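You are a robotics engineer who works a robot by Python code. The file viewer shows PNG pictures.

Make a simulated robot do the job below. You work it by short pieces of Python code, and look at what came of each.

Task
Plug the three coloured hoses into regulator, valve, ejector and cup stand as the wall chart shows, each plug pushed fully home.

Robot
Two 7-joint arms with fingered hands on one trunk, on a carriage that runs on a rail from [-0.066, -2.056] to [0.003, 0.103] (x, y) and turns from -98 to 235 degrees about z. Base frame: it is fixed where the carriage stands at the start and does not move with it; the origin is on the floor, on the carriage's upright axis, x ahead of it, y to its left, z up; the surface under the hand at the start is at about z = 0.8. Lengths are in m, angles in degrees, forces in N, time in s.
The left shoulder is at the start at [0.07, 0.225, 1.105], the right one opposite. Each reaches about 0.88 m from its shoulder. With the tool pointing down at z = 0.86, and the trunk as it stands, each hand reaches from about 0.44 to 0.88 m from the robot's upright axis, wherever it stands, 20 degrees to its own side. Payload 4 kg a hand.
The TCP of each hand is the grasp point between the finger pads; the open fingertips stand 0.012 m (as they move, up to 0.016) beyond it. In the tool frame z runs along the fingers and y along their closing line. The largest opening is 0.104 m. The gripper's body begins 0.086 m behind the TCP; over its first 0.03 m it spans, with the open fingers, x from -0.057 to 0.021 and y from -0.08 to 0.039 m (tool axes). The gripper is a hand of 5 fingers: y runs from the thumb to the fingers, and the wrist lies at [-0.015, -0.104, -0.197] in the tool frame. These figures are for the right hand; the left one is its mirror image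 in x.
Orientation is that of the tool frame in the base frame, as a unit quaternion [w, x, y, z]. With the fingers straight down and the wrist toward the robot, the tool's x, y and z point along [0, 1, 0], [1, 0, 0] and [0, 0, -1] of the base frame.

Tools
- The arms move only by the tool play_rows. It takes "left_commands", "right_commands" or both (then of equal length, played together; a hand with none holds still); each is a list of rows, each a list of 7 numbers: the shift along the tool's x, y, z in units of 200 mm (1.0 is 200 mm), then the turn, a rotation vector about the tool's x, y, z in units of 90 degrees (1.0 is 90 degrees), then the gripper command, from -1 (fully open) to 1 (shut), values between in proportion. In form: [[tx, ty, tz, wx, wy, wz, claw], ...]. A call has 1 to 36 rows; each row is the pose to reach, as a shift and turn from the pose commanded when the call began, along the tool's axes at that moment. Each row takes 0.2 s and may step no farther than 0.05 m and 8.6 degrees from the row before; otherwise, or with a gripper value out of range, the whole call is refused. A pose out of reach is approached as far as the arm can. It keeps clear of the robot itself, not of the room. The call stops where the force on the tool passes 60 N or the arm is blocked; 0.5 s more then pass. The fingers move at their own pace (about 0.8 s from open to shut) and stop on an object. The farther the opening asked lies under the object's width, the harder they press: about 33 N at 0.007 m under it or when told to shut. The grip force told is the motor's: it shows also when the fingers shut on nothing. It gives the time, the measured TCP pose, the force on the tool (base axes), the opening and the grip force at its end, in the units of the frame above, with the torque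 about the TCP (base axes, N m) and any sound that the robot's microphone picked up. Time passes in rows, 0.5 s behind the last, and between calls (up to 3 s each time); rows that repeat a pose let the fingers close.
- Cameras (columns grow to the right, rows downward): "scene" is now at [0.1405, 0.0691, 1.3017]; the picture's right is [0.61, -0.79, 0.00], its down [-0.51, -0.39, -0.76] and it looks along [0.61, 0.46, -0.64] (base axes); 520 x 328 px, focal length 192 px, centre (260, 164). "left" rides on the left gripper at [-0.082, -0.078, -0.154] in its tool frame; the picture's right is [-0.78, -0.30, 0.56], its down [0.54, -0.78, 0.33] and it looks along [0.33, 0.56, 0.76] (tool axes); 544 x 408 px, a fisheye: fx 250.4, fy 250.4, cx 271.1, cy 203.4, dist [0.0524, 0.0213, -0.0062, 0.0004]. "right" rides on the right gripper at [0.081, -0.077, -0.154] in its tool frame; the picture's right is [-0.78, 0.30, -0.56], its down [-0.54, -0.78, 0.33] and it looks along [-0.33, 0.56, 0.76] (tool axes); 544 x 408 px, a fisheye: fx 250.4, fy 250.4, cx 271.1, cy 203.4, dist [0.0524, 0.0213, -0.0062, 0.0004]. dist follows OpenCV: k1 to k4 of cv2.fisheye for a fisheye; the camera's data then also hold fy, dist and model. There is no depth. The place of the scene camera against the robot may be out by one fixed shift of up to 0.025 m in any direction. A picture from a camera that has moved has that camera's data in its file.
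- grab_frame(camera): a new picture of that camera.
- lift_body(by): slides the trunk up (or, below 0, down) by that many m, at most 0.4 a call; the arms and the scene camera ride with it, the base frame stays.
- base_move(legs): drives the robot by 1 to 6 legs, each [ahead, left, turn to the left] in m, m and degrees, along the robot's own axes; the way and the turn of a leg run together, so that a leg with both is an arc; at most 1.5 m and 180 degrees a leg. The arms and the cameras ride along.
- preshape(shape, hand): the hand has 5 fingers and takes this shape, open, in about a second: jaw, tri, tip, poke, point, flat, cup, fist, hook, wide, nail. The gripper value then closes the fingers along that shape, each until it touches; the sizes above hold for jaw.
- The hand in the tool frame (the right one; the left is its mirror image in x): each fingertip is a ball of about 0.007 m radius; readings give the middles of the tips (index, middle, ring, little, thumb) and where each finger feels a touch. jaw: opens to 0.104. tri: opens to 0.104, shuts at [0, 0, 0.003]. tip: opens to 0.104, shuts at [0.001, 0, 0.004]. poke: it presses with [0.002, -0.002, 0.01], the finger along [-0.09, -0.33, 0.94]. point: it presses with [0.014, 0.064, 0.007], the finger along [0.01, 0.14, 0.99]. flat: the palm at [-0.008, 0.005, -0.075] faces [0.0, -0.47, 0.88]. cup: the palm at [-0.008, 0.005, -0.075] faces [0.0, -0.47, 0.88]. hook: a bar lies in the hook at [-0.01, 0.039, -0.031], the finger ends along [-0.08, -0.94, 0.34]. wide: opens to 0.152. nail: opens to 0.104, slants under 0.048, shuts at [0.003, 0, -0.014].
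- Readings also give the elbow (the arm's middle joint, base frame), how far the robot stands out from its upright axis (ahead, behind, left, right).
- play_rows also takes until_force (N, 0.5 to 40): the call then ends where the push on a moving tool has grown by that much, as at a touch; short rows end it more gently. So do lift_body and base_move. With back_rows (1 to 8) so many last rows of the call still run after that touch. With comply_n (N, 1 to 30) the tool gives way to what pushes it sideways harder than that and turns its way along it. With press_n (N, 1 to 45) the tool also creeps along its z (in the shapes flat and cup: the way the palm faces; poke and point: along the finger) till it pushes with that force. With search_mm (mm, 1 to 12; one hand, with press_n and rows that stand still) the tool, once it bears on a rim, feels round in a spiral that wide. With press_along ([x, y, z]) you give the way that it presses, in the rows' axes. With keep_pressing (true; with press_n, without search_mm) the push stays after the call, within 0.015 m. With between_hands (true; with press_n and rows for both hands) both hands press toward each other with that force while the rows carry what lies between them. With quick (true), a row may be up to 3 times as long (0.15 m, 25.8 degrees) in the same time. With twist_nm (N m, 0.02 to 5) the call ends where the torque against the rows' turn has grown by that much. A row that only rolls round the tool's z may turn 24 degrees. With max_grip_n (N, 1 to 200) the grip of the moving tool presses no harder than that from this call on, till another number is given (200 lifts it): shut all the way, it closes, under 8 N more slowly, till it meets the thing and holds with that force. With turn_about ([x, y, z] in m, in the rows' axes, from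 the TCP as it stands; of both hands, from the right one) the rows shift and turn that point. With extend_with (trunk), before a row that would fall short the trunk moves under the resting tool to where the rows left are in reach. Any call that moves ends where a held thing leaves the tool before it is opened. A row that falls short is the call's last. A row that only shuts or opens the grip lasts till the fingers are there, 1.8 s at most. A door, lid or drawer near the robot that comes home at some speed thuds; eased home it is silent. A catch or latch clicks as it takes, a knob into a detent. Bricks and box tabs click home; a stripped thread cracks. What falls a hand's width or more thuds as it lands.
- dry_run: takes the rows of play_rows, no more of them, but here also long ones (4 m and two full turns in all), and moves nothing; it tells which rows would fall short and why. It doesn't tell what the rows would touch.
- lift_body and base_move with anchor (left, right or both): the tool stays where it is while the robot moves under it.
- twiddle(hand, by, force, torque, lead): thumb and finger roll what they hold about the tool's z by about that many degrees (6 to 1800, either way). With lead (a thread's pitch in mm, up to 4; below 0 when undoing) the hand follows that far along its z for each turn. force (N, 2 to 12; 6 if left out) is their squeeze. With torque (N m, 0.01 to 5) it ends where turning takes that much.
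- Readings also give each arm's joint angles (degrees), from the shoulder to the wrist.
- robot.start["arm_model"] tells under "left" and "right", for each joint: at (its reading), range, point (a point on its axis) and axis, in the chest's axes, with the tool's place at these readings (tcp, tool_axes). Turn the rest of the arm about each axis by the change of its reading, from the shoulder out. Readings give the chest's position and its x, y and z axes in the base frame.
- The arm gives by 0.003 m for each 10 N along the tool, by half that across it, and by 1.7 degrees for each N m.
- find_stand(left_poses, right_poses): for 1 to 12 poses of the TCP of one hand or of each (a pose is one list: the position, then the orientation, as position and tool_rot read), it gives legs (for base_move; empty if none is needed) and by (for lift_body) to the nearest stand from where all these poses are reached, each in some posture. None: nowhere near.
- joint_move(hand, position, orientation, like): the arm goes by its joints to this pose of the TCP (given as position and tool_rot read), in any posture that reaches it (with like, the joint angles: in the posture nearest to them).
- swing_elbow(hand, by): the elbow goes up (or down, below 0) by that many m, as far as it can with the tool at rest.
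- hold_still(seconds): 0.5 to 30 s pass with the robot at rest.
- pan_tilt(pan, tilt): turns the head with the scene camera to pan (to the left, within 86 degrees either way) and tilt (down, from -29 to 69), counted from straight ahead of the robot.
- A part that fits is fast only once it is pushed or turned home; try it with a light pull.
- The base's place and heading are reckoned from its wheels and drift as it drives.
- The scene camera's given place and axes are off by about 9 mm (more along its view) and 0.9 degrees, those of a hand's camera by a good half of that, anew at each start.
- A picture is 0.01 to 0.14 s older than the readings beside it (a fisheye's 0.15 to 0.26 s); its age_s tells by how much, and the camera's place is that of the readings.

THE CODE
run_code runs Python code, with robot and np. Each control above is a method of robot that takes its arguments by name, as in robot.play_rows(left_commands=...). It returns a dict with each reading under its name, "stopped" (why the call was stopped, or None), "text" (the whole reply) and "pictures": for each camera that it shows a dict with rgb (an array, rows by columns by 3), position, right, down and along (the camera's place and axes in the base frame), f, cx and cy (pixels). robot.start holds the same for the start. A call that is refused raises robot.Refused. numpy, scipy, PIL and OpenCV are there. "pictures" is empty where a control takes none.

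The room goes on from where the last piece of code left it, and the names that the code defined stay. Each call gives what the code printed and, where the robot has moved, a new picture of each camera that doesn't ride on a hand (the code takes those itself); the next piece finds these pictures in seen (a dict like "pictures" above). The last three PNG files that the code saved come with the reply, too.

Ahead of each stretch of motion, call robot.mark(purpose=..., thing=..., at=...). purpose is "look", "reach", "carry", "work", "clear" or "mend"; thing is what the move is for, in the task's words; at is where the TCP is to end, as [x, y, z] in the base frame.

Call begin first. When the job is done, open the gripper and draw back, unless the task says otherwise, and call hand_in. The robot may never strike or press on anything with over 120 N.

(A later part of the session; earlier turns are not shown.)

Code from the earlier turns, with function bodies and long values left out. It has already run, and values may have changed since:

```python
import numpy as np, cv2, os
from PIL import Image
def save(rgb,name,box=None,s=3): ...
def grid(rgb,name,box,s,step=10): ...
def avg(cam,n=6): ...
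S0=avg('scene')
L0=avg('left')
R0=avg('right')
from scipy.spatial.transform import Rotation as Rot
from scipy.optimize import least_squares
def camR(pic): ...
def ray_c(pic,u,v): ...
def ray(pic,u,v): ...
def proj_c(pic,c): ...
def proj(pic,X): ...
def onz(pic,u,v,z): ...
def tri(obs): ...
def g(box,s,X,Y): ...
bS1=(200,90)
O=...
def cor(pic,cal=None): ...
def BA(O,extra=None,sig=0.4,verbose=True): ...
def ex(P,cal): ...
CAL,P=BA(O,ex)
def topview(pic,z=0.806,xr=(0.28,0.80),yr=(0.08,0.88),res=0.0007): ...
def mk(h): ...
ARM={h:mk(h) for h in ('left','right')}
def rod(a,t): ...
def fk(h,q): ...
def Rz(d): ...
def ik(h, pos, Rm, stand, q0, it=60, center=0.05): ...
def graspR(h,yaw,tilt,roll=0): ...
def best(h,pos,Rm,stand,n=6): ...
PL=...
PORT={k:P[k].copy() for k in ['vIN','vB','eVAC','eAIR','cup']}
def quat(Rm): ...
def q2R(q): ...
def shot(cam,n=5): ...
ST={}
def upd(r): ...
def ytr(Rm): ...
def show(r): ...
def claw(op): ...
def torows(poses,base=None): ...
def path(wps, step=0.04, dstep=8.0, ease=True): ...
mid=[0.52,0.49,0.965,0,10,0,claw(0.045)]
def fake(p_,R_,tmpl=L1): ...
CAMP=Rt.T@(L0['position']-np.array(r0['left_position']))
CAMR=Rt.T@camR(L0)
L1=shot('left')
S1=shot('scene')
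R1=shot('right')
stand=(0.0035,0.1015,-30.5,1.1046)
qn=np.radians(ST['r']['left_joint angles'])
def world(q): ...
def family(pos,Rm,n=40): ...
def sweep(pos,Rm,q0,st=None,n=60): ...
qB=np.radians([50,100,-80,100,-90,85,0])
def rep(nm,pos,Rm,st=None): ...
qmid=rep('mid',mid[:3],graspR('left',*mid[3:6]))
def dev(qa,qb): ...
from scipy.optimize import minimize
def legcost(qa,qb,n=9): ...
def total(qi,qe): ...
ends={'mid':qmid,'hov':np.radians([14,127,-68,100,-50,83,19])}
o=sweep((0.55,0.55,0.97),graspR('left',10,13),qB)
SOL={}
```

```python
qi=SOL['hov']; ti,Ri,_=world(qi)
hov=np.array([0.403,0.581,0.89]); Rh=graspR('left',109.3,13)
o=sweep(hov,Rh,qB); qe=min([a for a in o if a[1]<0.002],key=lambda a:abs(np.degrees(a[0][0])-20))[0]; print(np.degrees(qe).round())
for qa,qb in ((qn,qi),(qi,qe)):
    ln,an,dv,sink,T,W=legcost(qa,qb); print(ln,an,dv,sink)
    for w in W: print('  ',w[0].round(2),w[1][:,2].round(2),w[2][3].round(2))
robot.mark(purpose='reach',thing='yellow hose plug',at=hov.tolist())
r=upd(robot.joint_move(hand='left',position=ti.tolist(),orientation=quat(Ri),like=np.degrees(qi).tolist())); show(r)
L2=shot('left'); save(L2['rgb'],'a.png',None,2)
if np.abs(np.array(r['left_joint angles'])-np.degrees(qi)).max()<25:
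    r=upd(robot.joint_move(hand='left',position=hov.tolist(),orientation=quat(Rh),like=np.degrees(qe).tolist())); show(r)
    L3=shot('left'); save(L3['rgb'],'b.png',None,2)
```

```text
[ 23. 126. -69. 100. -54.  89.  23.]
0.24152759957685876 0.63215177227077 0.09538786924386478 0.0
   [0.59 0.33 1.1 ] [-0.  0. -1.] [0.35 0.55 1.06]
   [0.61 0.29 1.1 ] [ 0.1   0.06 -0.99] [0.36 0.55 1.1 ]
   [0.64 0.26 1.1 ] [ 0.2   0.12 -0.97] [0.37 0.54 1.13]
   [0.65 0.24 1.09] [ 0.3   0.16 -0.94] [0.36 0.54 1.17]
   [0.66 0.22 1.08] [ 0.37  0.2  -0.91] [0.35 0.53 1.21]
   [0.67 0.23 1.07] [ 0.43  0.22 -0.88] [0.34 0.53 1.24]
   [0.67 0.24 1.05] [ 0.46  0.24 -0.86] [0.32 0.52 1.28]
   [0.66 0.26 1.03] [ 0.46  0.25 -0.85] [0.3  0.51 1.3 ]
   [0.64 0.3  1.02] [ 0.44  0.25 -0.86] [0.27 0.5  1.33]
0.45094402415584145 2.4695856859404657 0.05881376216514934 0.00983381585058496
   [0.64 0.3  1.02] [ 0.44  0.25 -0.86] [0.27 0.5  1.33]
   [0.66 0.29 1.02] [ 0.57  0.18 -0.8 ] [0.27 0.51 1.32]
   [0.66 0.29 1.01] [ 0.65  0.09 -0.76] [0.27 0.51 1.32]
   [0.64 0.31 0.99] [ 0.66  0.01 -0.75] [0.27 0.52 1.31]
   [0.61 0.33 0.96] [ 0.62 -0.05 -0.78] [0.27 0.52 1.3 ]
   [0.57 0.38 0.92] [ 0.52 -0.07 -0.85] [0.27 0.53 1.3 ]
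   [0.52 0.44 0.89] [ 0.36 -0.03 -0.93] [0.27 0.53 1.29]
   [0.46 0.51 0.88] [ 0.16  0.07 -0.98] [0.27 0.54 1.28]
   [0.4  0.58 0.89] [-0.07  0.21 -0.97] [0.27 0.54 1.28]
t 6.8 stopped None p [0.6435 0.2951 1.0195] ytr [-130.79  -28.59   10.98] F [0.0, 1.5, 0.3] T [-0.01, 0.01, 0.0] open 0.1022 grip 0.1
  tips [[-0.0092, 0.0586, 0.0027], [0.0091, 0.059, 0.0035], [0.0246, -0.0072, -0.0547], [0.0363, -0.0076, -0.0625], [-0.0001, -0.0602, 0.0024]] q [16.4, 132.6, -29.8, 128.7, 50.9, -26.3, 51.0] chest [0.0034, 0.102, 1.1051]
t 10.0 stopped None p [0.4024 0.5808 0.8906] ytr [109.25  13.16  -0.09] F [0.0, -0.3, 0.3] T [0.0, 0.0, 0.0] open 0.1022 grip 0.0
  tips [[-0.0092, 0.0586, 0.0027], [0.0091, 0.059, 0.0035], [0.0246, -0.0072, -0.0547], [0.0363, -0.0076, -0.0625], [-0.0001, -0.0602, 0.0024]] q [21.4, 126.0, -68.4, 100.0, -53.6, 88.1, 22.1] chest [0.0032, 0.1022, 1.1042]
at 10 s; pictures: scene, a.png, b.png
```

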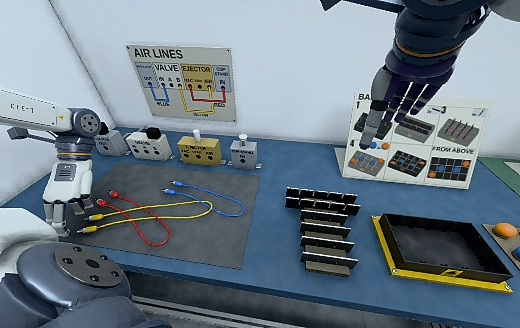

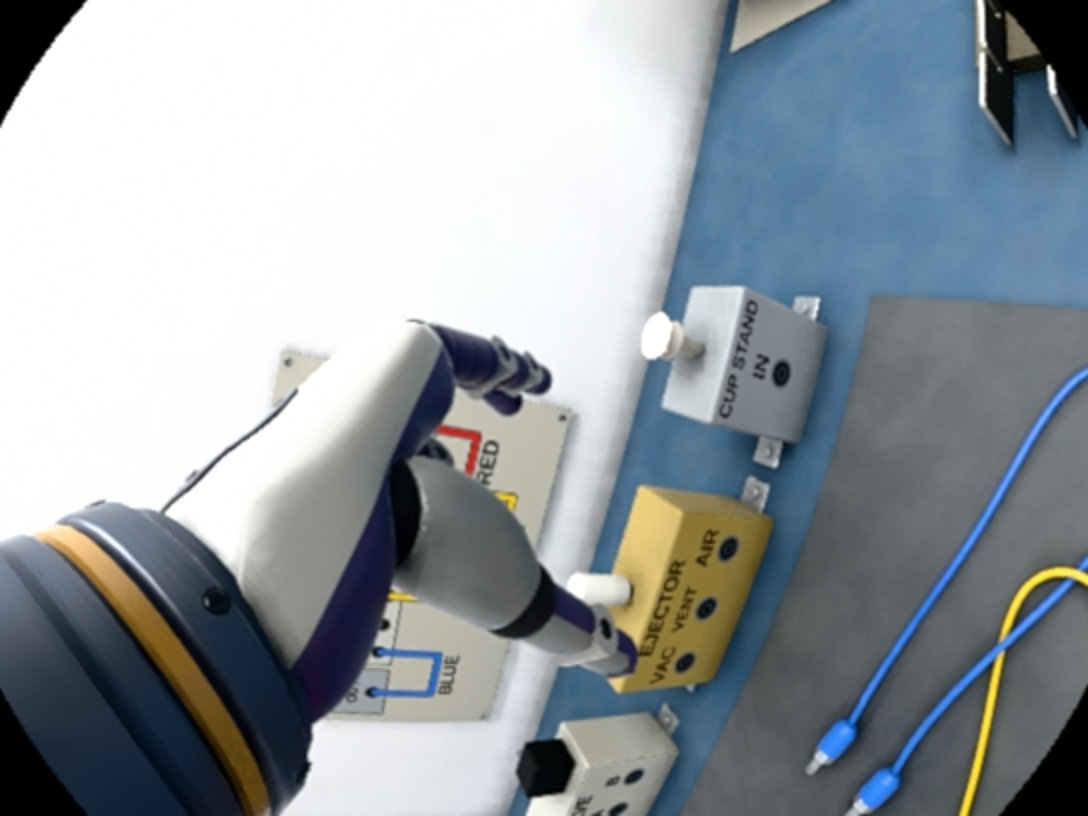

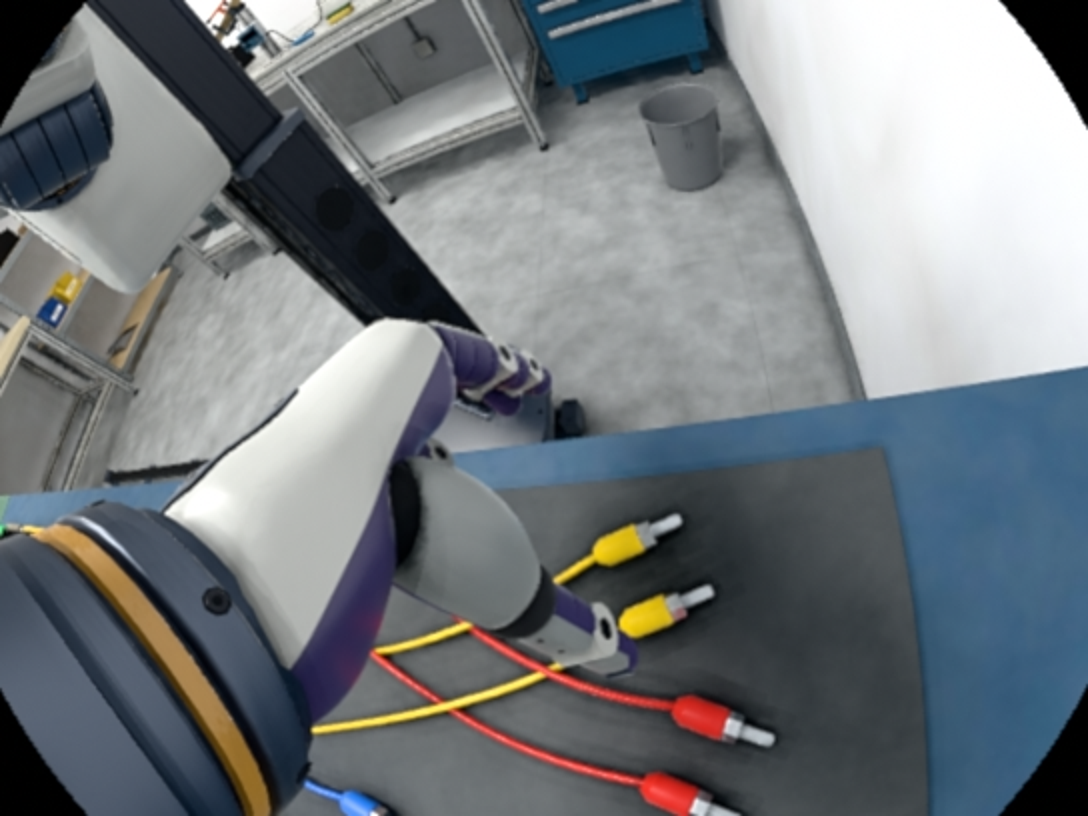

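```python
S3=shot('scene')
grid(L3['rgb'],'a.png',(280,240,400,408),8)
grid(L2['rgb'],'b.png',(290,130,480,408),5)
grid(L1['rgb'],'c.png',(170,160,400,408),5)
```

```text
at 10 s; pictures: a.png, b.png, c.png
```

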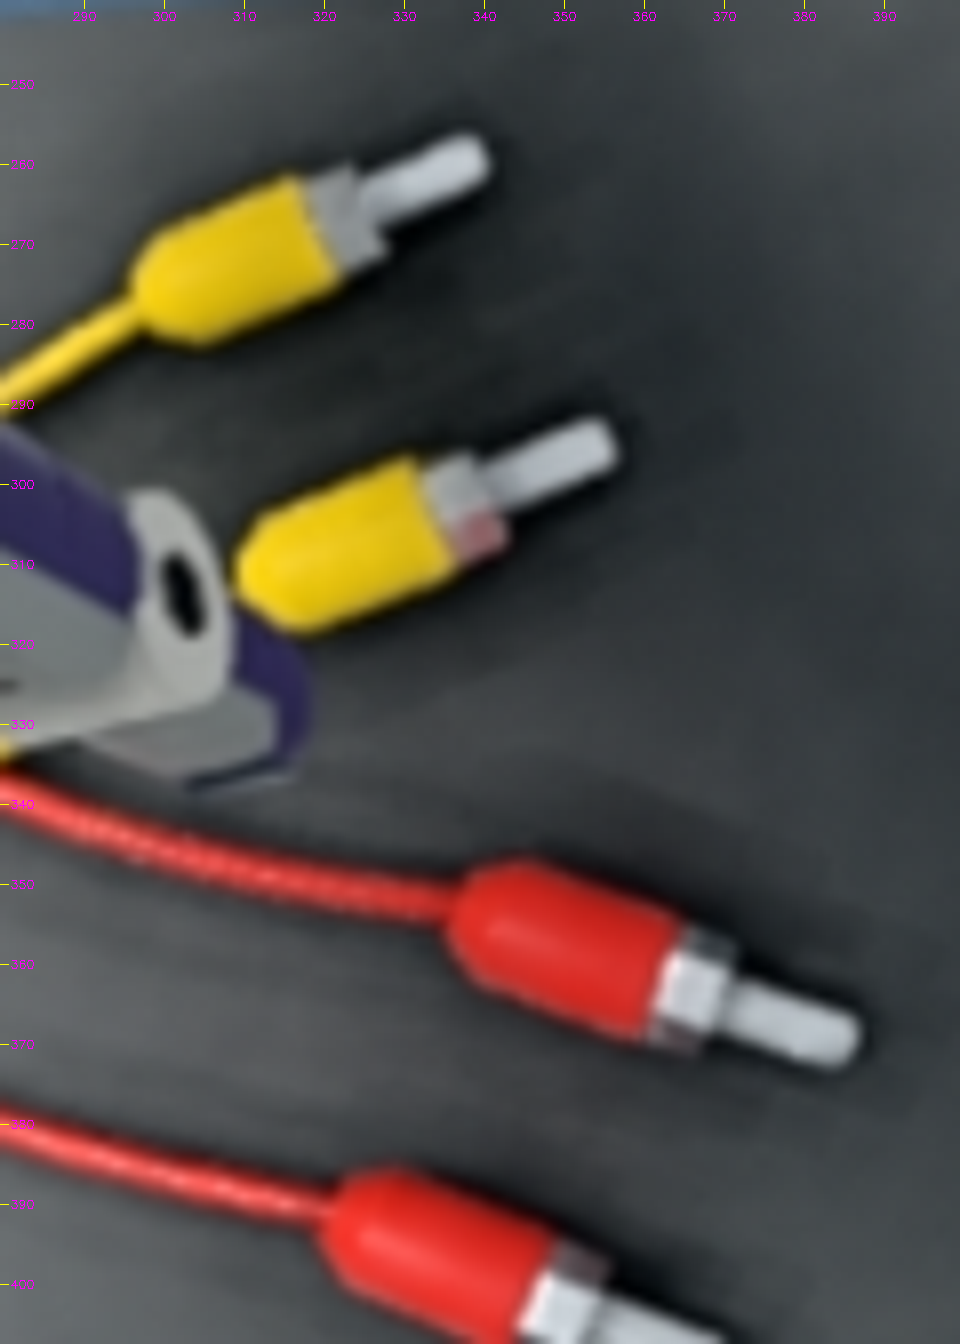

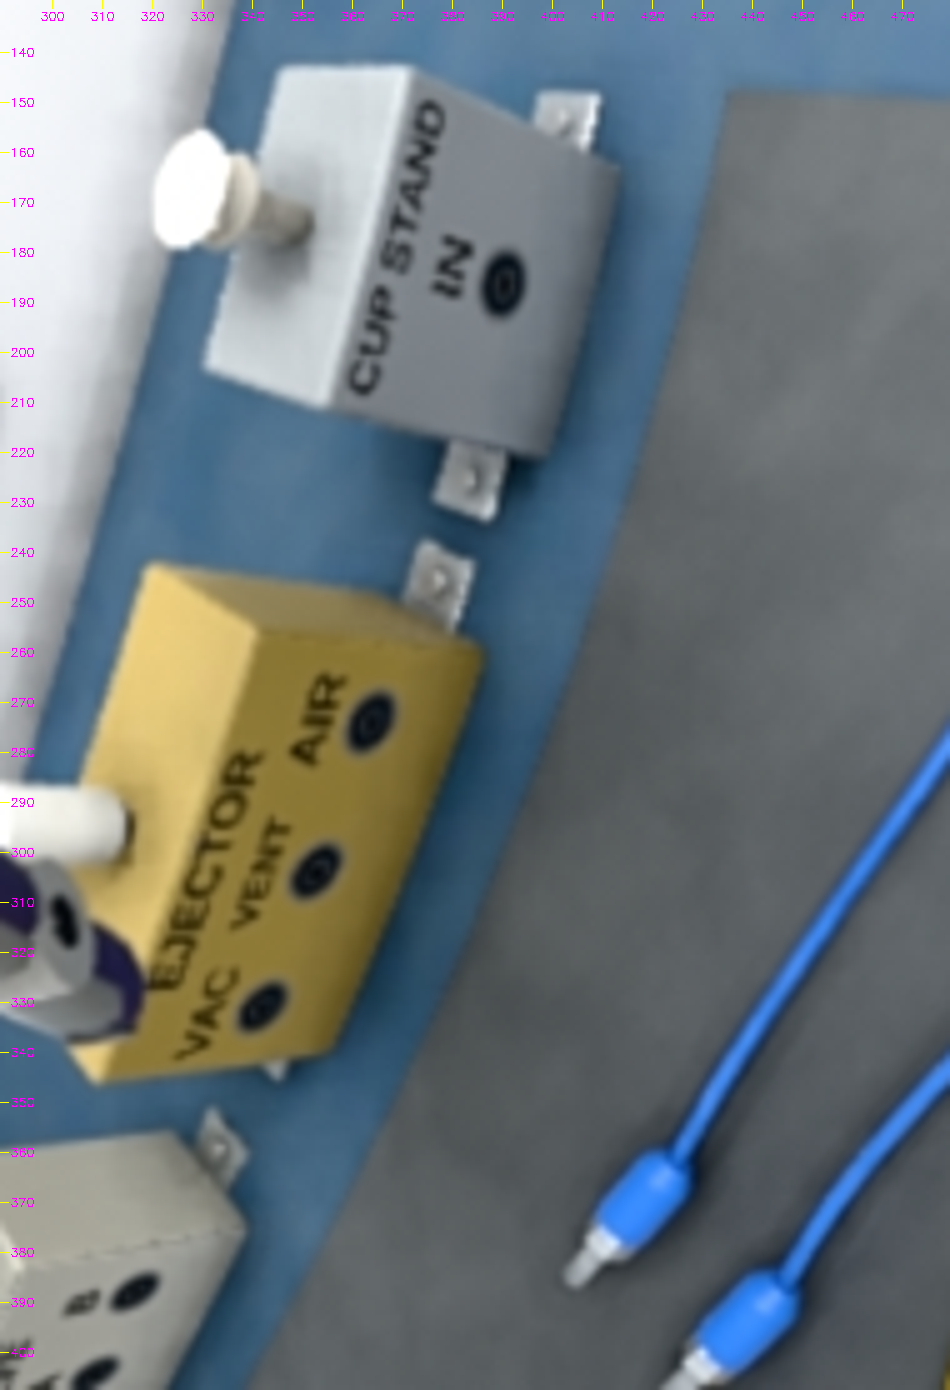

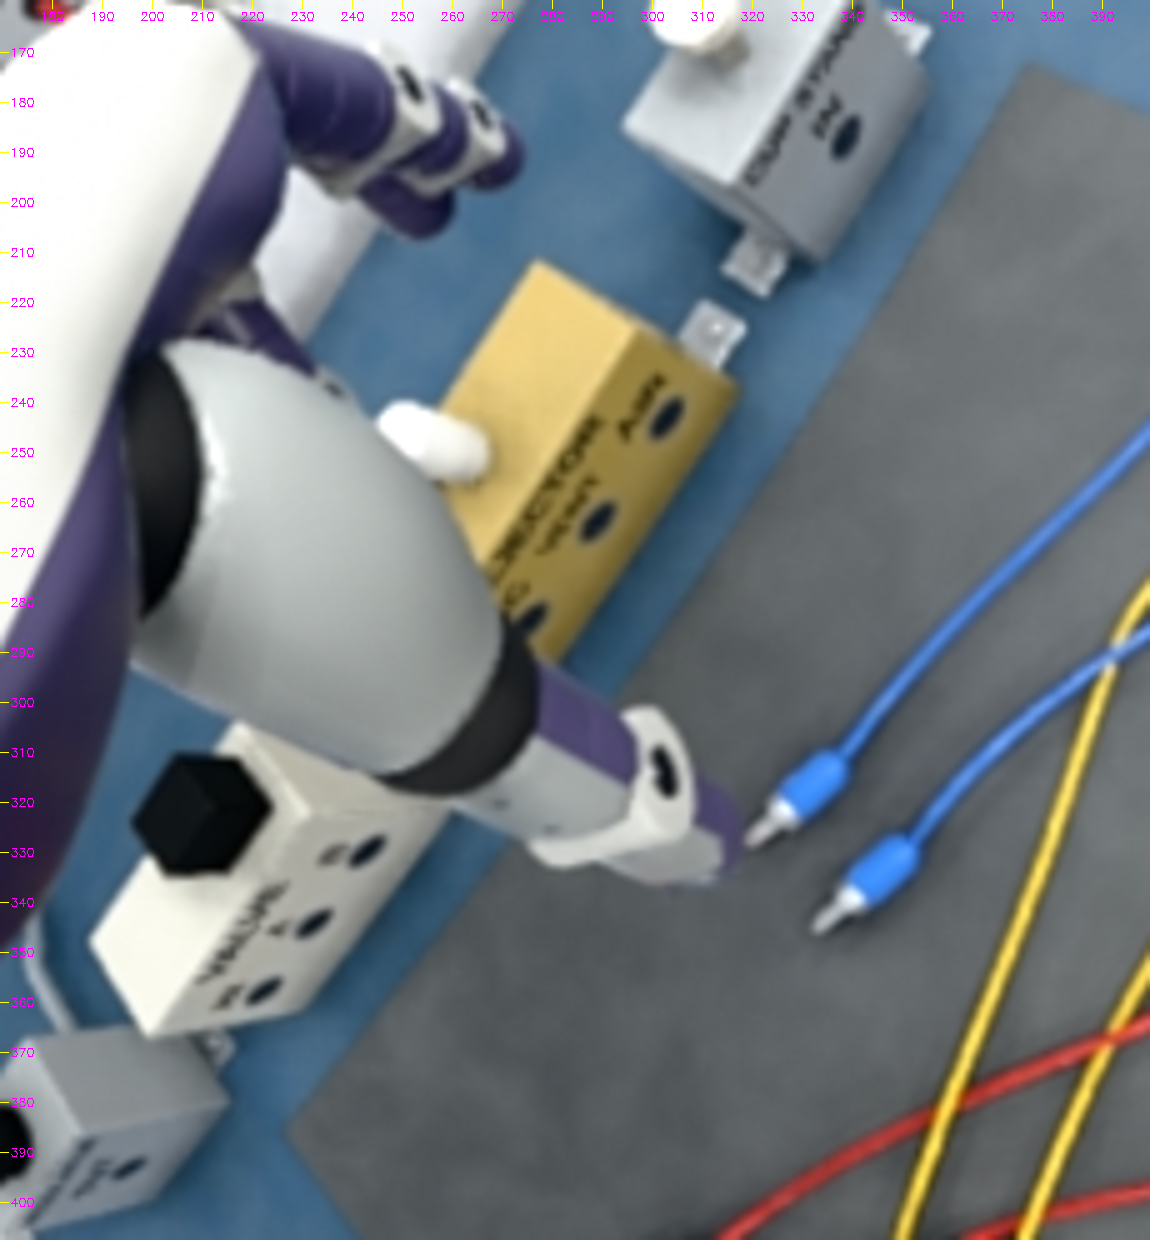

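```python
for p_ in (S0,L0,R0): p_['old']=True
def add(k,pic,u,v): O.setdefault(k,[]).append((pic,u,v))
b3=(280,240); b2=(290,130); b1=(170,160)
for k,xy in {'cup':(503,284),'eAIR':(370,722),'eVENT':(316,872),'eVAC':(262,1007),'vB':(134,1292),'mat_fr':(728,90),'e_tr':(257,630),'e_btr':(147,564),'e_br':(485,651),'c_tr':(411,66),'c_tl':(330,410),'B1':(644,1200),'B2':(747,1322),'e_tl':(98,1084)}.items(): add(k,L2,*g(b2,5,*xy))
for k,xy in {'cup':(845,137),'eAIR':(667,418),'eVENT':(596,523),'vB':(367,851),'vA':(313,924),'vIN':(263,992),'reg':(128,1168),'mat_fr':(1029,63),'e_tr':(639,323),'e_btr':(537,260),'B1':(813,786),'B2':(884,870),'c_tl':(727,183)}.items(): add(k,L1,*g(b1,5,*xy))
for k,xy in {'Y2':(236,261),'Y1':(345,546),'R2':(566,948),'R1':(438,1258)}.items(): add(k,L3,*g(b3,8,*xy))
def darkc(pic,X,rad=4):
    uv=proj(cor2(pic),X); G=pic['rgb'].astype(float).mean(2)
    for it in range(4):
        yy,xx=np.mgrid[int(uv[1])-8:int(uv[1])+9,int(uv[0])-8:int(uv[0])+9]; m=np.hypot(xx-uv[0],yy-uv[1])<rad
        v=G[yy,xx]; w=np.clip(np.percentile(v[m],75)*0.8-v,0,None)*m; uv=np.array([(w*xx).sum(),(w*yy).sum()])/w.sum()
    return uv
ODO=np.zeros(3)
def cor2(pic,cal=None,odo=None):
    q=cor(pic,cal); odo=ODO if odo is None else odo
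    if pic.get('old'):
        B=rod(np.array([0,0,1.]),odo[2]); q['position']=B@q['position']+[odo[0],odo[1],0]
        for k in ('right','down','along'): q[k]=B@q[k]
    return q
grid(S1['rgb'],'a.png',(75,110,265,240),6)
for k in ['reg','vIN','vA','vB','eVAC','eVENT','eAIR','cup']:
    X=P[k] if k in P else PORT[k]; print(k,proj(cor2(S1),X).round(1),darkc(S1,X,3).round(1))
im=L3['rgb'].copy(); im=cv2.resize(im,None,fx=3,fy=3,interpolation=cv2.INTER_CUBIC)
for t in ST['r']['left_fingertips']:
    X=ST['p']+ST['R']@np.array(t); uv=proj(cor2(L3),X); rr=0.007/np.linalg.norm(X-L3['position'])*250*3
    cv2.circle(im,(int(uv[0]*3+1),int(uv[1]*3+1)),int(rr),(0,255,0),1)
Image.fromarray(im[450:1100,550:1150]).save('b.png')
```

```text
reg [104.7 146.6] [105.2 147.4]
vIN [135.7 149.7] [136.  150.4]
vA [145.8 150.6] [146.1 151.4]
vB [156.  151.5] [156.5 152.3]
eVAC [185.4 154.3] [186.  155.1]
eVENT [197.1 155.5] [197.8 156.3]
eAIR [209.1 156.7] [209.7 157.5]
cup [241.6 159.8] [242.3 160.5]
at 10 s; pictures: a.png, b.png
```

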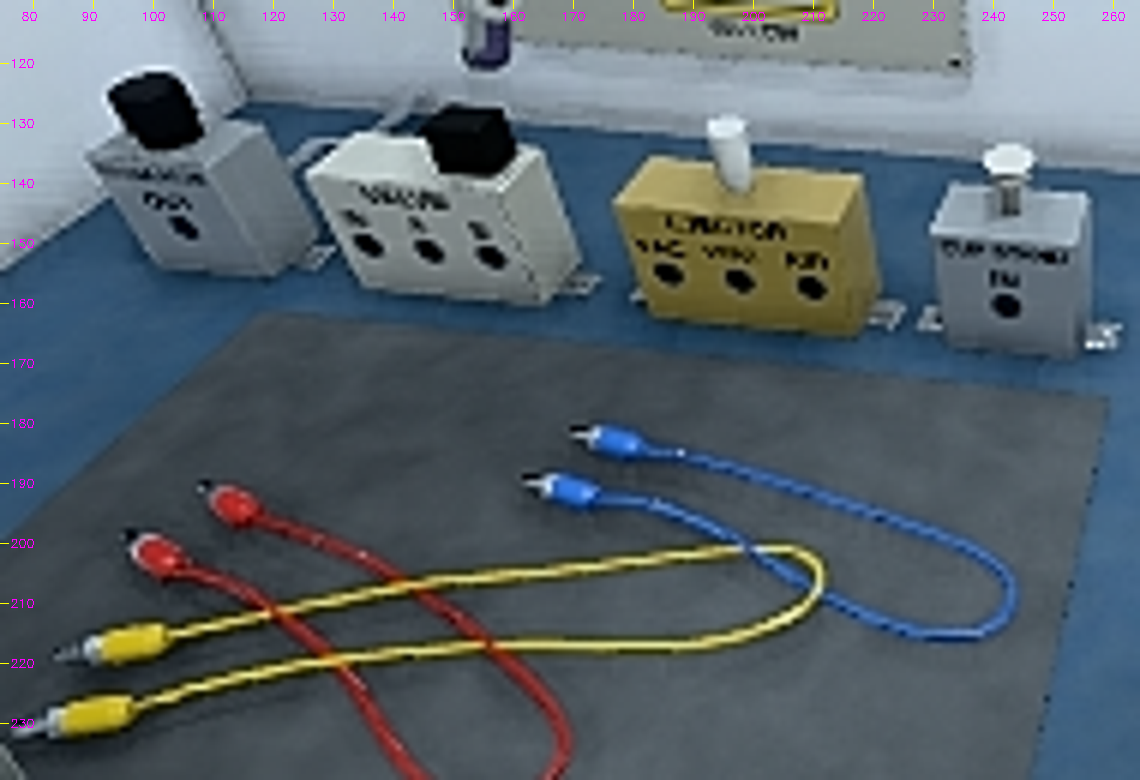

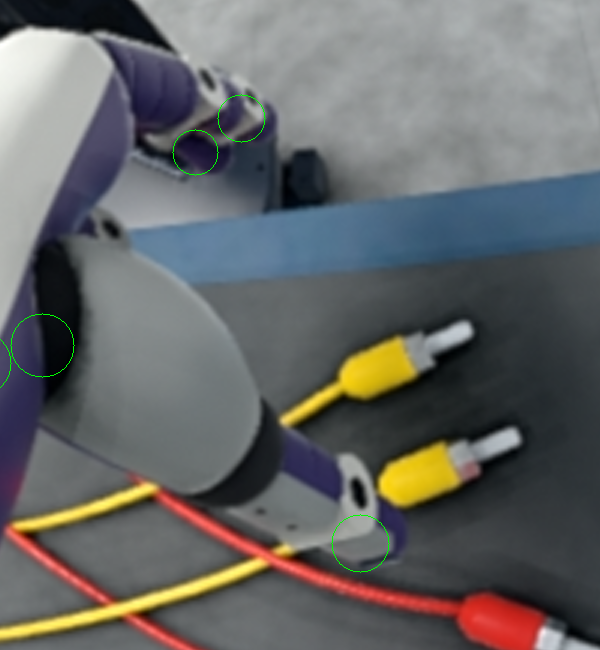

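```python
for k in ['reg','vIN','vA','vB','eVAC','eVENT','eAIR','cup']:
    X=P[k] if k in P else PORT[k]; add(k,S1,*darkc(S1,X,3))
bs1=(75,110)
for k,xy in {'B1':(616,440),'B2':(572,491),'R1':(235,507),'R2':(158,555),'Y1':(133,641),'Y2':(97,714),'mat_fr':(1109,397)}.items(): add(k,S1,*g(bs1,6,*xy))
add('mat_nl',L3,883/2-.5,448/2-.5); add('mat_nl',L0,530/2-.5,667/2-.5)
add('mat_fl',L1,*g(b1,5,286,1132)); add('mat_fl',S1,*g(bs1,6,263,312)); add('mat_fl',S0,*g(bS1,8,163,338))
add('mat_nr',L1,1078/2-.5,509/2-.5); add('mat_nr',R1,97/2-.5,708/2-.5); add('mat_fr',R1,127/2-.5,338/2-.5); add('cup',R1,59/2-.5,279.5/2-.5)
SIG={}
def BA2(O,extra,verbose=True):
    keys=[k for k in O if len(O[k])>1]; pics=[]
    for k in keys:
        for p,u,v in O[k]:
            if not any(p is a for a in pics): pics.append(p)
    X0=np.array([tri([(cor2(p),u,v) for p,u,v in O[k]])[0] for k in keys]); cams=['scene','left','right']
    pr={'scene':[.015]*3+[np.radians(.6)]*3,'left':[.003]*3+[np.radians(.35)]*3,'right':[.003]*3+[np.radians(.35)]*3}
    ob=[[(i,u,v,SIG.get(k,0.6)) for i,k in enumerate(keys) for p,u,v in O[k] if p is pic] for pic in pics]; ob=[np.array(o) for o in ob]
    npp=len(pics)*6
    def un(x): return {c:x[6*i:6*i+6] for i,c in enumerate(cams)},x[18:21],x[21:21+npp].reshape(-1,6),x[21+npp:].reshape(-1,3)
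    R0s=[camR(p) for p in pics]
    def pose(j,cal,odo,pp):
        p=pics[j]; c=cal[p['cam']]+pp[j]; pos=p['position']+R0s[j]@c[:3]; Rm=R0s[j]@Rot.from_rotvec(c[3:]).as_matrix()
        if p.get('old'):
            B=rod(np.array([0,0,1.]),odo[2]); pos=B@pos+[odo[0],odo[1],0]; Rm=B@Rm
        return pos,Rm
    def f(x):
        cal,odo,pp,X=un(x); res=[]
        for j,p in enumerate(pics):
            pos,Rm=pose(j,cal,odo,pp); o=ob[j]
            res.append(((proj_c(p,(X[o[:,0].astype(int)]-pos)@Rm)-o[:,1:3])/o[:,3:4]).ravel())
        for c in cams: res.append(cal[c]/pr[c])
        res.append(odo/[0.003,0.003,np.radians(0.3)]); res.append((pp/([0.0003]*3+[np.radians(0.05)]*3)).ravel())
        res.append(np.array(extra(dict(zip(keys,X)),cal)))
        return np.concatenate(res)
    x0=np.concatenate([CAL[c] for c in cams]+[ODO,np.zeros(npp),X0.ravel()])
    s=least_squares(f,x0,loss='soft_l1',x_scale=0.001,max_nfev=40); cal,odo,pp,X=un(s.x); Pn=dict(zip(keys,X))
    if verbose:
        sd=np.sqrt(np.diag(np.linalg.pinv(s.jac.T@s.jac)))
        for i,c in enumerate(cams): print(c,(cal[c][:3]*1000).round(1),np.degrees(cal[c][3:]).round(2),'sd',(sd[6*i:6*i+3]*1000).round(1))
        print('odo',odo[:2]*1000,np.degrees(odo[2]),'cost',s.cost)
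        for i,k in enumerate(keys): print(k,Pn[k],(sd[21+npp+3*i:24+npp+3*i]*1000).round(1),'maxres',max(np.abs(proj(cor2(p,cal,odo),Pn[k])-[u,v]).max() for p,u,v in O[k]).round(1))
    return cal,odo,Pn
PK=['reg','vIN','vA','vB','eVAC','eVENT','eAIR','cup']
for k in PK: SIG[k]=0.25
def ex2(P,cal):
    r=[]
    zs=np.array([P[k][2] for k in PK]); r+=list((zs-zs.mean())/0.0003)
    zs=np.array([P[k][2] for k in P if k.startswith('mat')]); r+=list((zs-zs.mean())/0.0003)
    zs=np.array([P[k][2] for k in ['B1','B2','R1','R2','Y1','Y2']]); r+=list((zs-zs.mean())/0.0007)
    return r
CAL,ODO,P=BA2(O,ex2)
```

```text
scene [6.6 3.8 3.6] [-0.08  0.68  0.16] sd [3.3 3.4 2.8]
left [-6.5 -0.5 -2. ] [ 0.03  0.   -0.18] sd [1.9 1.3 1.1]
right [ 3.3  4.5 -1.6] [ 0.15 -0.11 -0.23] sd [2.8 2.7 2. ]
odo [ 0.1443 -1.8572] 0.16685669225522595 cost 33.221890421832725
reg [0.7299 0.781  0.8407] [1.8 2.8 2.4] maxres 0.4
vIN [0.7255 0.645  0.8407] [1.6 1.8 2.4] maxres 0.4
vA [0.724  0.6009 0.8407] [1.6 1.5 2.4] maxres 0.4
vB [0.7226 0.557  0.8407] [1.6 1.3 2.4] maxres 0.4
eVAC [0.7189 0.4342 0.8407] [1.6 0.9 2.4] maxres 0.4
eVENT [0.7172 0.3865 0.8407] [1.7 0.9 2.4] maxres 0.4
eAIR [0.7157 0.3382 0.8407] [1.7 1.  2.4] maxres 0.4
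cup [0.7117 0.2113 0.8407] [1.9 1.5 2.4] maxres 0.4
B1 [0.5978 0.4215 0.8106] [1.1 1.  2.7] maxres 0.9
B2 [0.5589 0.4301 0.8106] [1.  1.  2.7] maxres 1.1
R1 [0.5252 0.6077 0.8107] [0.8 1.1 2.8] maxres 0.6
R2 [0.4888 0.6232 0.8107] [0.8 1.2 2.8] maxres 0.6
Y1 [0.4395 0.5988 0.8105] [1.  1.  2.8] maxres 0.5
Y2 [0.402  0.5862 0.8104] [1.2 1.  2.7] maxres 0.6
e_tl [0.7193 0.4565 0.8927] [2.6 1.8 2.8] maxres 0.7
e_tr [0.7145 0.3141 0.8934] [2.7 1.3 3. ] maxres 1.3
e_btl [0.7741 0.4564 0.8914] [3.4 1.8 3.3] maxres 0.5
e_btr [0.7674 0.3127 0.894 ] [2.9 1.2 2.8] maxres 0.3
e_br [0.7155 0.3155 0.8011] [3.2 1.4 4.2] maxres 0.8
c_tl [0.7131 0.2547 0.8925] [2.7 1.4 3.2] maxres 0.9
c_tr [0.7102 0.1676 0.8933] [3.  1.9 3.2] maxres 0.8
mat_fr [0.6775 0.1434 0.803 ] [2.2 1.9 3. ] maxres 1.0
mat_nr [0.3499 0.1535 0.803 ] [1.6 2.2 3. ] maxres 1.3
mat_nl [0.3686 0.7306 0.8031] [1.9 2.1 3. ] maxres 0.8
mat_fl [0.6935 0.7172 0.803 ] [2.3 3.2 3. ] maxres 0.6
at 10 s; pictures: none, as the robot has not moved
```

```python
def plugview(pic,c,yaw,name=None,res=0.0001,half=(0.04,0.02),pitch=0):
    # view in the horizontal plane through c, plug direction to the right
    d=np.array([np.cos(np.radians(yaw)),np.sin(np.radians(yaw)),0]); l=np.cross([0,0,1.],d)
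    a=np.arange(-half[0],half[0],res); b=np.arange(half[1],-half[1],-res); A,B=np.meshgrid(a,b)
    uv=proj(cor2(pic),np.array(c)+A[...,None]*d+B[...,None]*l).astype(np.float32)
    im=cv2.remap(pic['rgb'],uv[...,0],uv[...,1],cv2.INTER_CUBIC).copy(); H,W=im.shape[:2]
    for mm in range(-int(half[0]*1000),int(half[0]*1000),5):
        X=int((mm/1000+half[0])/res); cv2.line(im,(X,H-10),(X,H),(0,255,0)); cv2.putText(im,str(mm),(X-8,H-14),0,0.35,(0,255,0))
    for mm in range(-int(half[1]*1000),int(half[1]*1000),5):
        Y=int((half[1]-mm/1000)/res); cv2.line(im,(0,Y),(10,Y),(0,255,0)); cv2.putText(im,str(mm),(12,Y+4),0,0.35,(0,255,0))
    im[H//2,::6]=(0,255,0); im[::6,W//2]=(0,255,0)
    return im
Image.fromarray(np.vstack([plugview(L3,P['Y2'],109.3),plugview(L3,P['Y1'],110),plugview(L3,P['R2'],67.5)])).save('a.png')
def tipov(pic,r,box=(180,150,400,370),s=4):
    im=cv2.resize(pic['rgb'],None,fx=s,fy=s,interpolation=cv2.INTER_CUBIC); c=cor2(pic)
    for i,t in enumerate(r['left_fingertips']):
        if i in (2,3): continue
        X=np.array(r['left_position'])+q2R(r['left_tool_rot'])@np.array(t); uv=proj(c,X); rr=0.007/np.linalg.norm(X-c['position'])*250*s
        cv2.circle(im,(int((uv[0]+.5)*s),int((uv[1]+.5)*s)),int(rr),(0,255,0),1)
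    return im[box[1]*s:box[3]*s,box[0]*s:box[2]*s]
Image.fromarray(tipov(L3,ST['r'])).save('b.png')
```

```text
at 10 s; pictures: a.png, b.png
```

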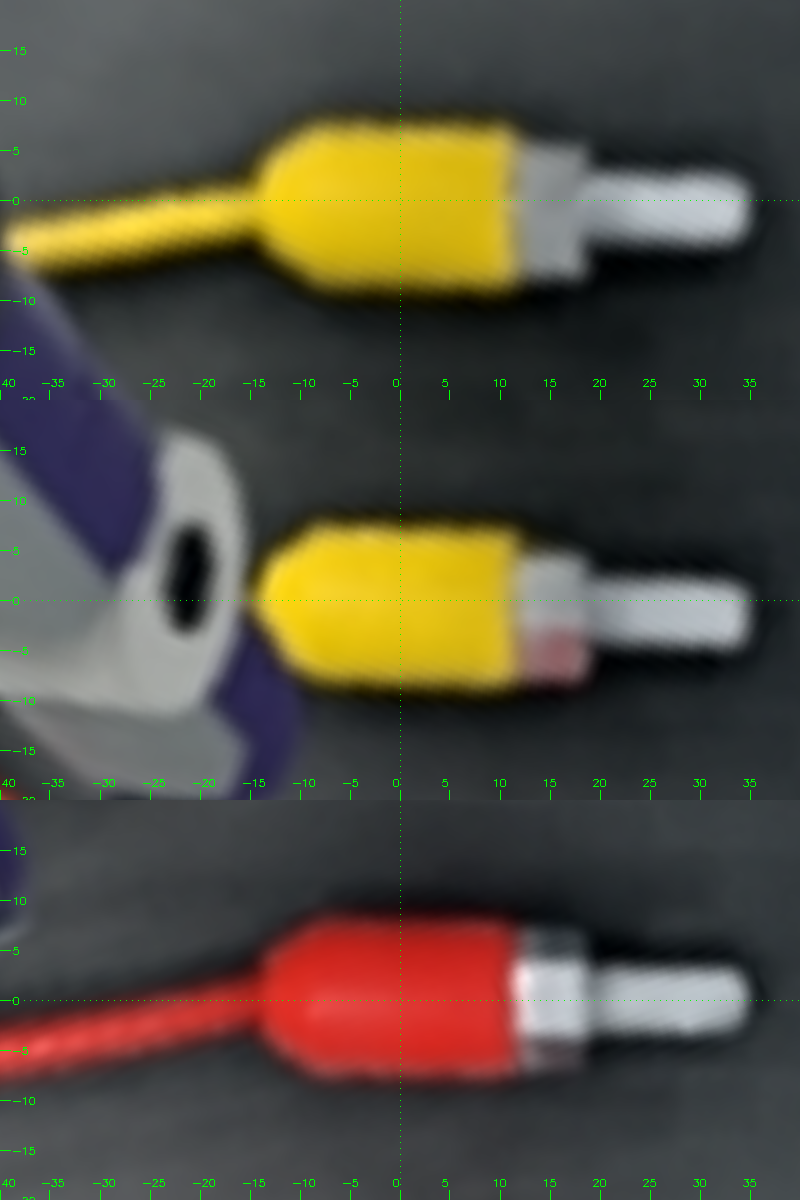

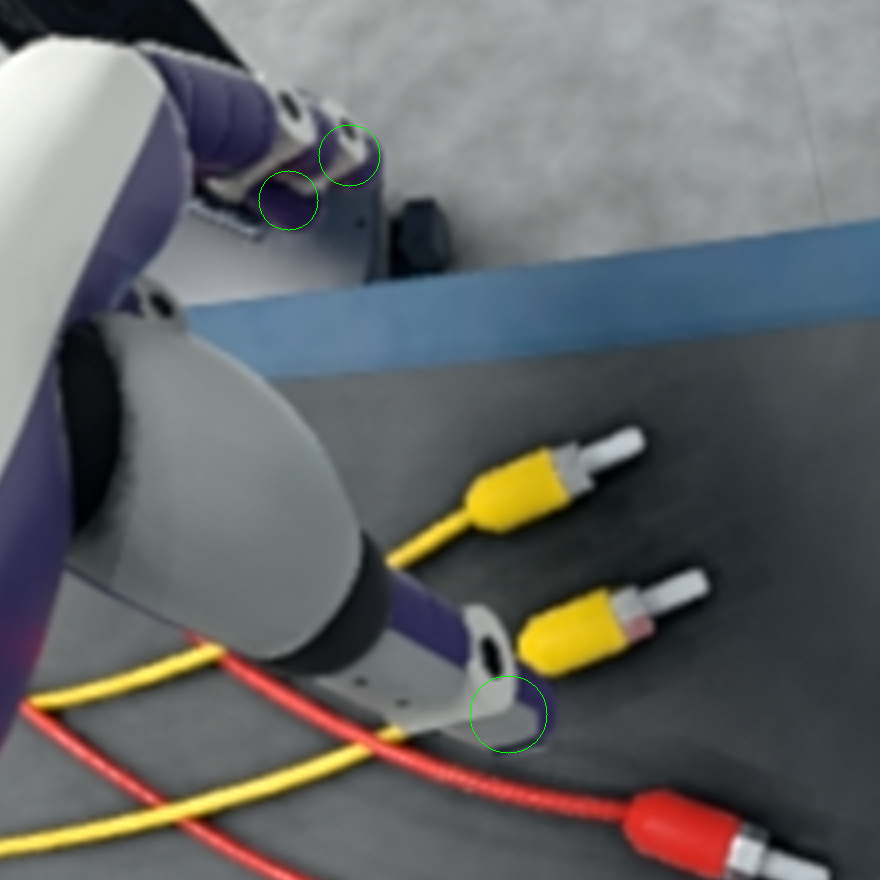

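```python
def dirv(yaw): return np.array([np.cos(np.radians(yaw)),np.sin(np.radians(yaw)),0])
CMD={}
def play(ps,base=None,**kw):
    r=robot.play_rows(left_commands=torows(ps,base),**kw); upd(r); show(r)
    CMD['p'],CMD['R'],CMD['c']=ps[-1]; CMD['ok']=r['stopped'] is None
    return r
def cmdbase(): return (CMD['p'],CMD['R']) if CMD.get('ok') else (ST['p'],ST['R'])
def here(c=None):
    p_,R_=cmdbase(); return [*p_,*ytr(R_),CMD['c'] if c is None else c]
CMD.update(p=hov,R=Rh,c=-1,ok=True)
TILT=12
pc=P['Y2']+np.array([0.0004,0.0001,0]); yaw=109.0
tg=pc-0.001*dirv(yaw); 
ps=path([here(),[tg[0],tg[1],0.86,yaw,TILT,0,claw(0.04)],[tg[0],tg[1],0.838,yaw,TILT,0,claw(0.027)]],step=0.014)
print(len(ps)); print(robot.dry_run(left_commands=torows(ps,cmdbase()))['text'])
robot.mark(purpose='reach',thing='yellow hose plug',at=[float(tg[0]),float(tg[1]),0.817])
r=play(ps,cmdbase())
L4=shot('left'); Image.fromarray(tipov(L4,r)).save('a.png'); Image.fromarray(plugview(L4,P['Y2'],109.3)).save('b.png')
print([ (ST['p']+ST['R']@np.array(t)) for t in r['left_fingertips']])
```

```text
5
every row is in reach
left fingertips at the last pose, as now bent (base frame): [[0.345, 0.575, 0.837], [0.35, 0.559, 0.832], [0.421, 0.554, 0.887], [0.426, 0.542, 0.891], [0.459, 0.605, 0.836]]
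t 11.5 stopped None p [0.4027 0.5836 0.8387] ytr [108.76  12.36   0.1 ] F [0.0, -0.8, -0.2] T [0.02, -0.01, 0.0] open 0.0306 grip 8.2
  tips [[-0.0087, 0.0193, 0.0042], [0.0084, 0.0207, 0.0032], [0.0246, -0.0072, -0.0547], [0.0363, -0.0076, -0.0625], [0.0001, -0.0222, 0.0034]] q [20.3, 120.1, -72.0, 98.0, -55.5, 82.5, 21.8] chest [0.0032, 0.1021, 1.1042]
  >> left joints allow a turn about the tool's z of: [150.0, -300.0]
[array([0.3814, 0.5863, 0.8365]), array([0.3855, 0.5698, 0.8338]), array([0.4211, 0.5521, 0.8869]), array([0.4257, 0.5398, 0.892 ]), array([0.4235, 0.5913, 0.8353])]
at 11 s; pictures: scene, a.png, b.png
```

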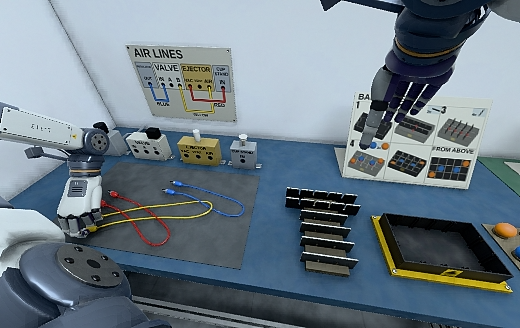

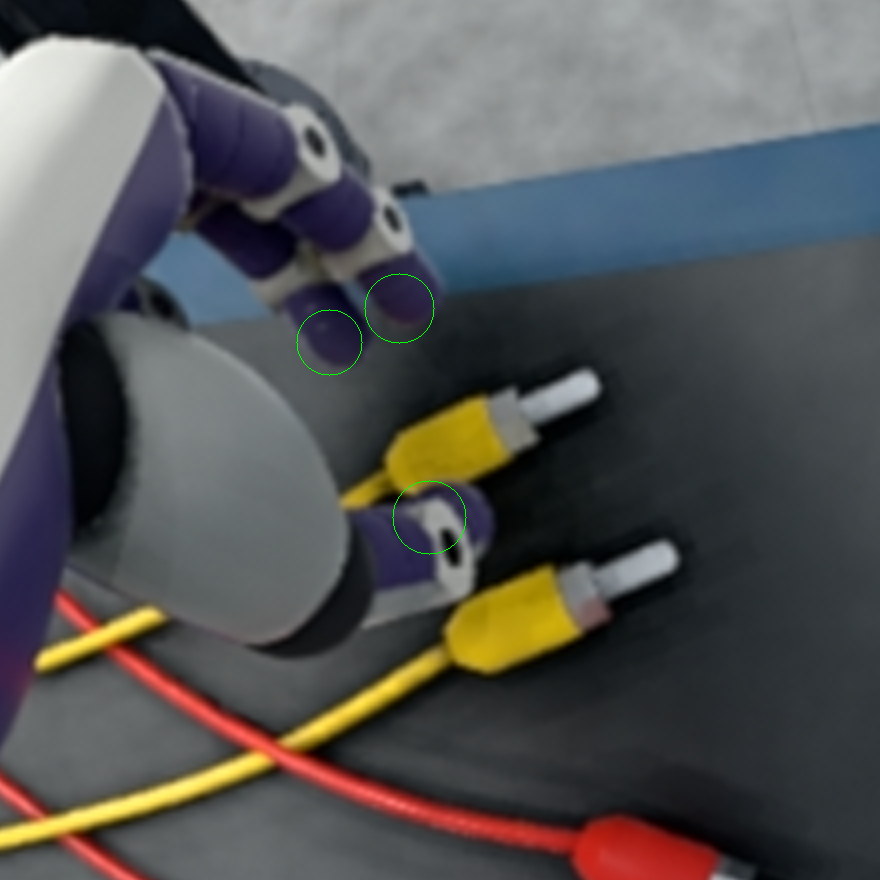

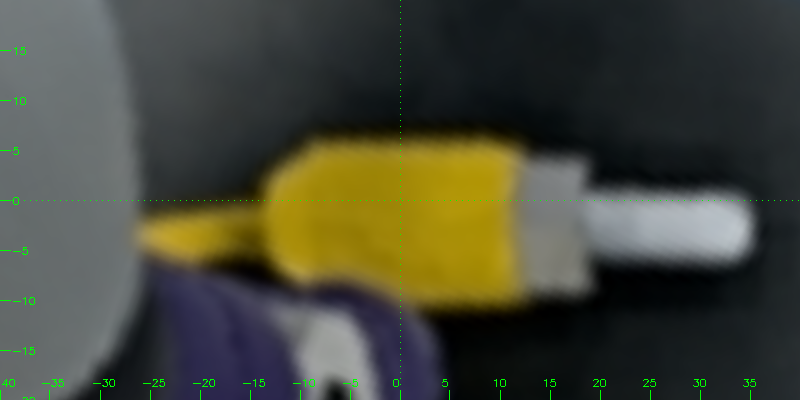

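```python
gf=robot.grab_frame(camera='left'); print(gf.keys()); print({k:v for k,v in gf['pictures']['left'].items() if k!='rgb'})
print(L4['position'])
L4=shot('left')
def toolpose(pic):
    Rm=camR(pic)@CAMR.T; return pic['position']-Rm@CAMP,Rm
tp,tR=toolpose(L4); print(tp,ytr(tR),'cmd',CMD['p'])
tp,tR=toolpose(L3); print(tp,ytr(tR),'cmd',hov)
Image.fromarray(tipov(L4,r)).save('a.png'); Image.fromarray(np.vstack([plugview(L4,P['Y2'],109.3),plugview(L4,P['Y1'],110),plugview(L4,P['R2'],67.5)])).save('b.png')
```

```text
dict_keys(['stopped', 'text', 'taken', 'pictures'])
{'position': array([0.4594, 0.6553, 1.0047]), 'right': array([-0.0016,  0.9251, -0.3797]), 'down': array([ 0.8797, -0.1792, -0.4405]), 'along': array([-0.4755, -0.3348, -0.8135]), 'f': 250.4, 'cx': 271.1, 'cy': 203.4, 'fy': 250.4, 'dist': array([ 0.0524,  0.0213, -0.0062,  0.0004]), 'model': 'fisheye', 'age_s': 0.223}
[0.4594 0.6553 1.0047]
[0.4002 0.5854 0.8364] [108.8515  12.3261   0.016 ] cmd [0.4027 0.5853 0.838 ]
[0.4001 0.581  0.8886] [109.3637  13.0986  -0.1561] cmd [0.403 0.581 0.89 ]
at 11 s; pictures: a.png, b.png
```

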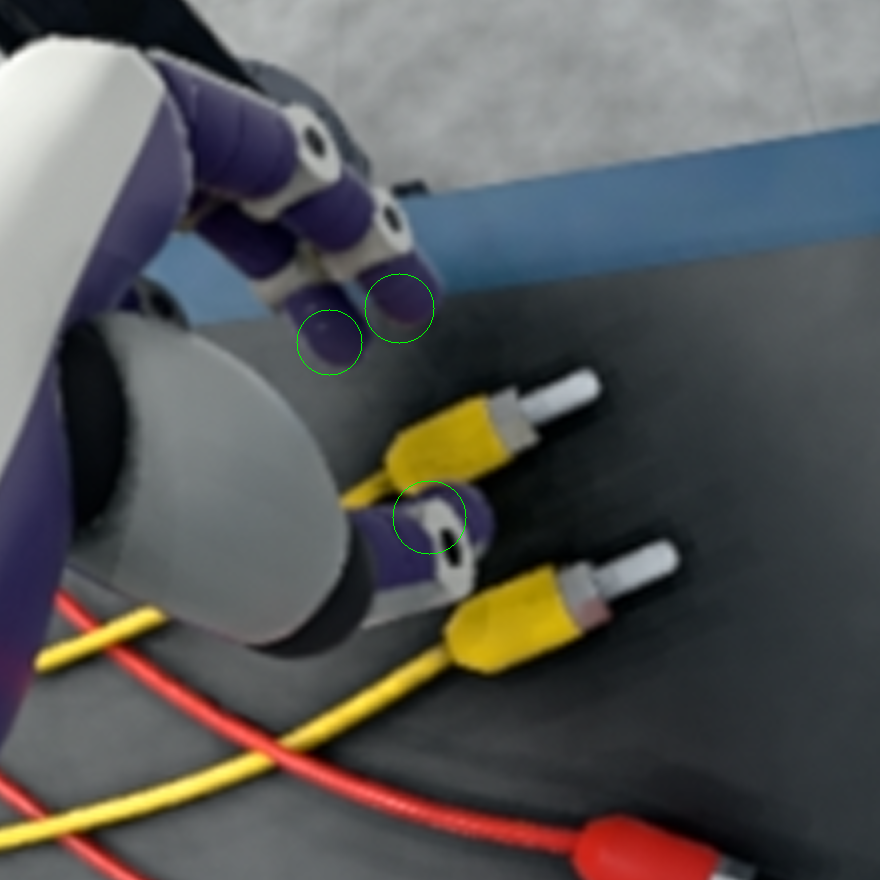

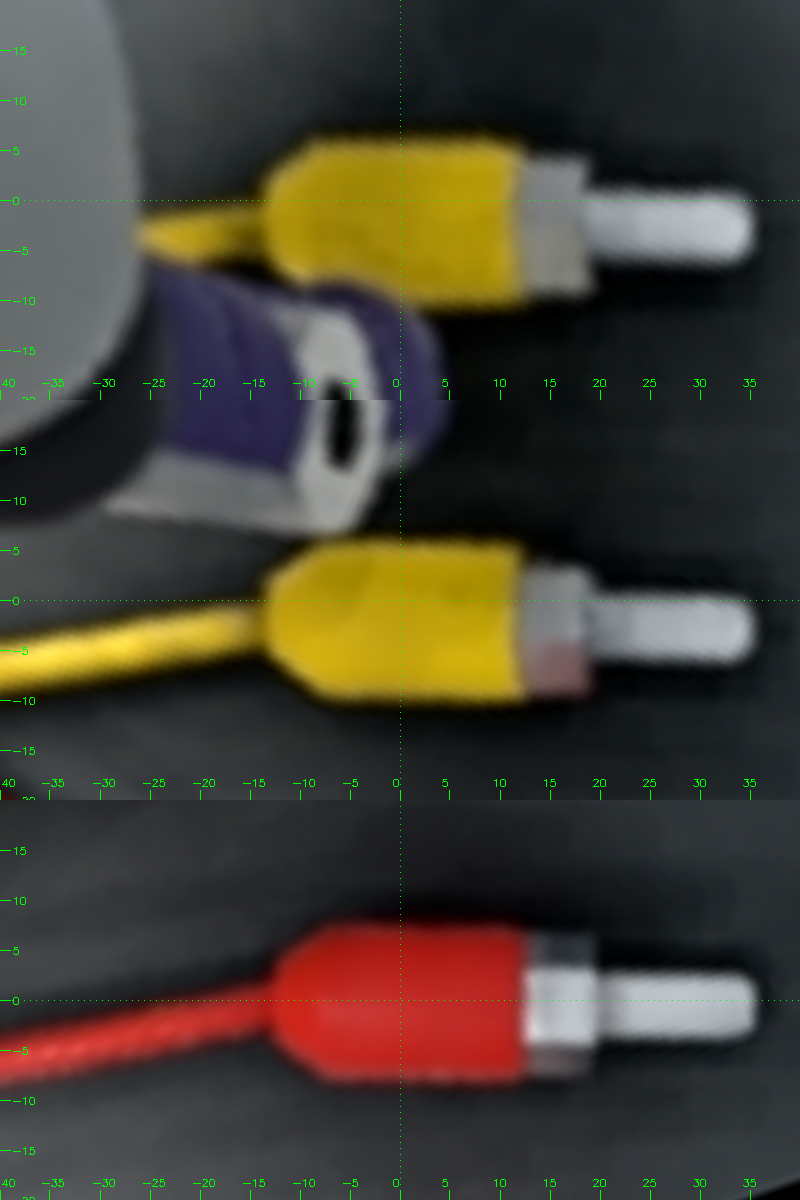

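```python
for pic,pos,ang in ((L0,(0.3859,0.4914,1.0981),None),(L1,(0.585,0.3306,1.0987),(-120.51,0.1,-0.06)),(L2,(0.6435,0.2951,1.0195),(-130.79,-28.59,10.98)),(L3,(0.4024,0.5808,0.8906),(109.25,13.16,-0.09)),(L4,(0.4027,0.5836,0.8387),(108.76,12.36,0.1))):
    tp,tR=toolpose(pic); print((tp-pos)*1000,tR.T@(pic['position']-pos),ytr(tR).round(2),ang,pic['age_s'])
print(gf['taken'])
```

```text
[ 0.  0. -0.] [-0.0819 -0.0785 -0.1544] [-89.92   0.08  -0.08] None 0.227
[-0.1792  0.1758 -0.5339] [-0.0818 -0.0788 -0.1538] [-120.38   -0.02    0.01] (-120.51, 0.1, -0.06) 0.211
[-0.3069 -0.3352  0.0648] [-0.0823 -0.0785 -0.1546] [-130.63  -28.5    11.06] (-130.79, -28.59, 10.98) 0.222
[-2.3061  0.1563 -2.0328] [-0.0823 -0.0764 -0.1522] [109.36  13.1   -0.16] (109.25, 13.16, -0.09) 0.222
[-2.4586  1.7693 -2.2783] [-0.0838 -0.0768 -0.1516] [108.85  12.33   0.02] (108.76, 12.36, 0.1) 0.223
at 11 s; pictures: none, as the robot has not moved
```

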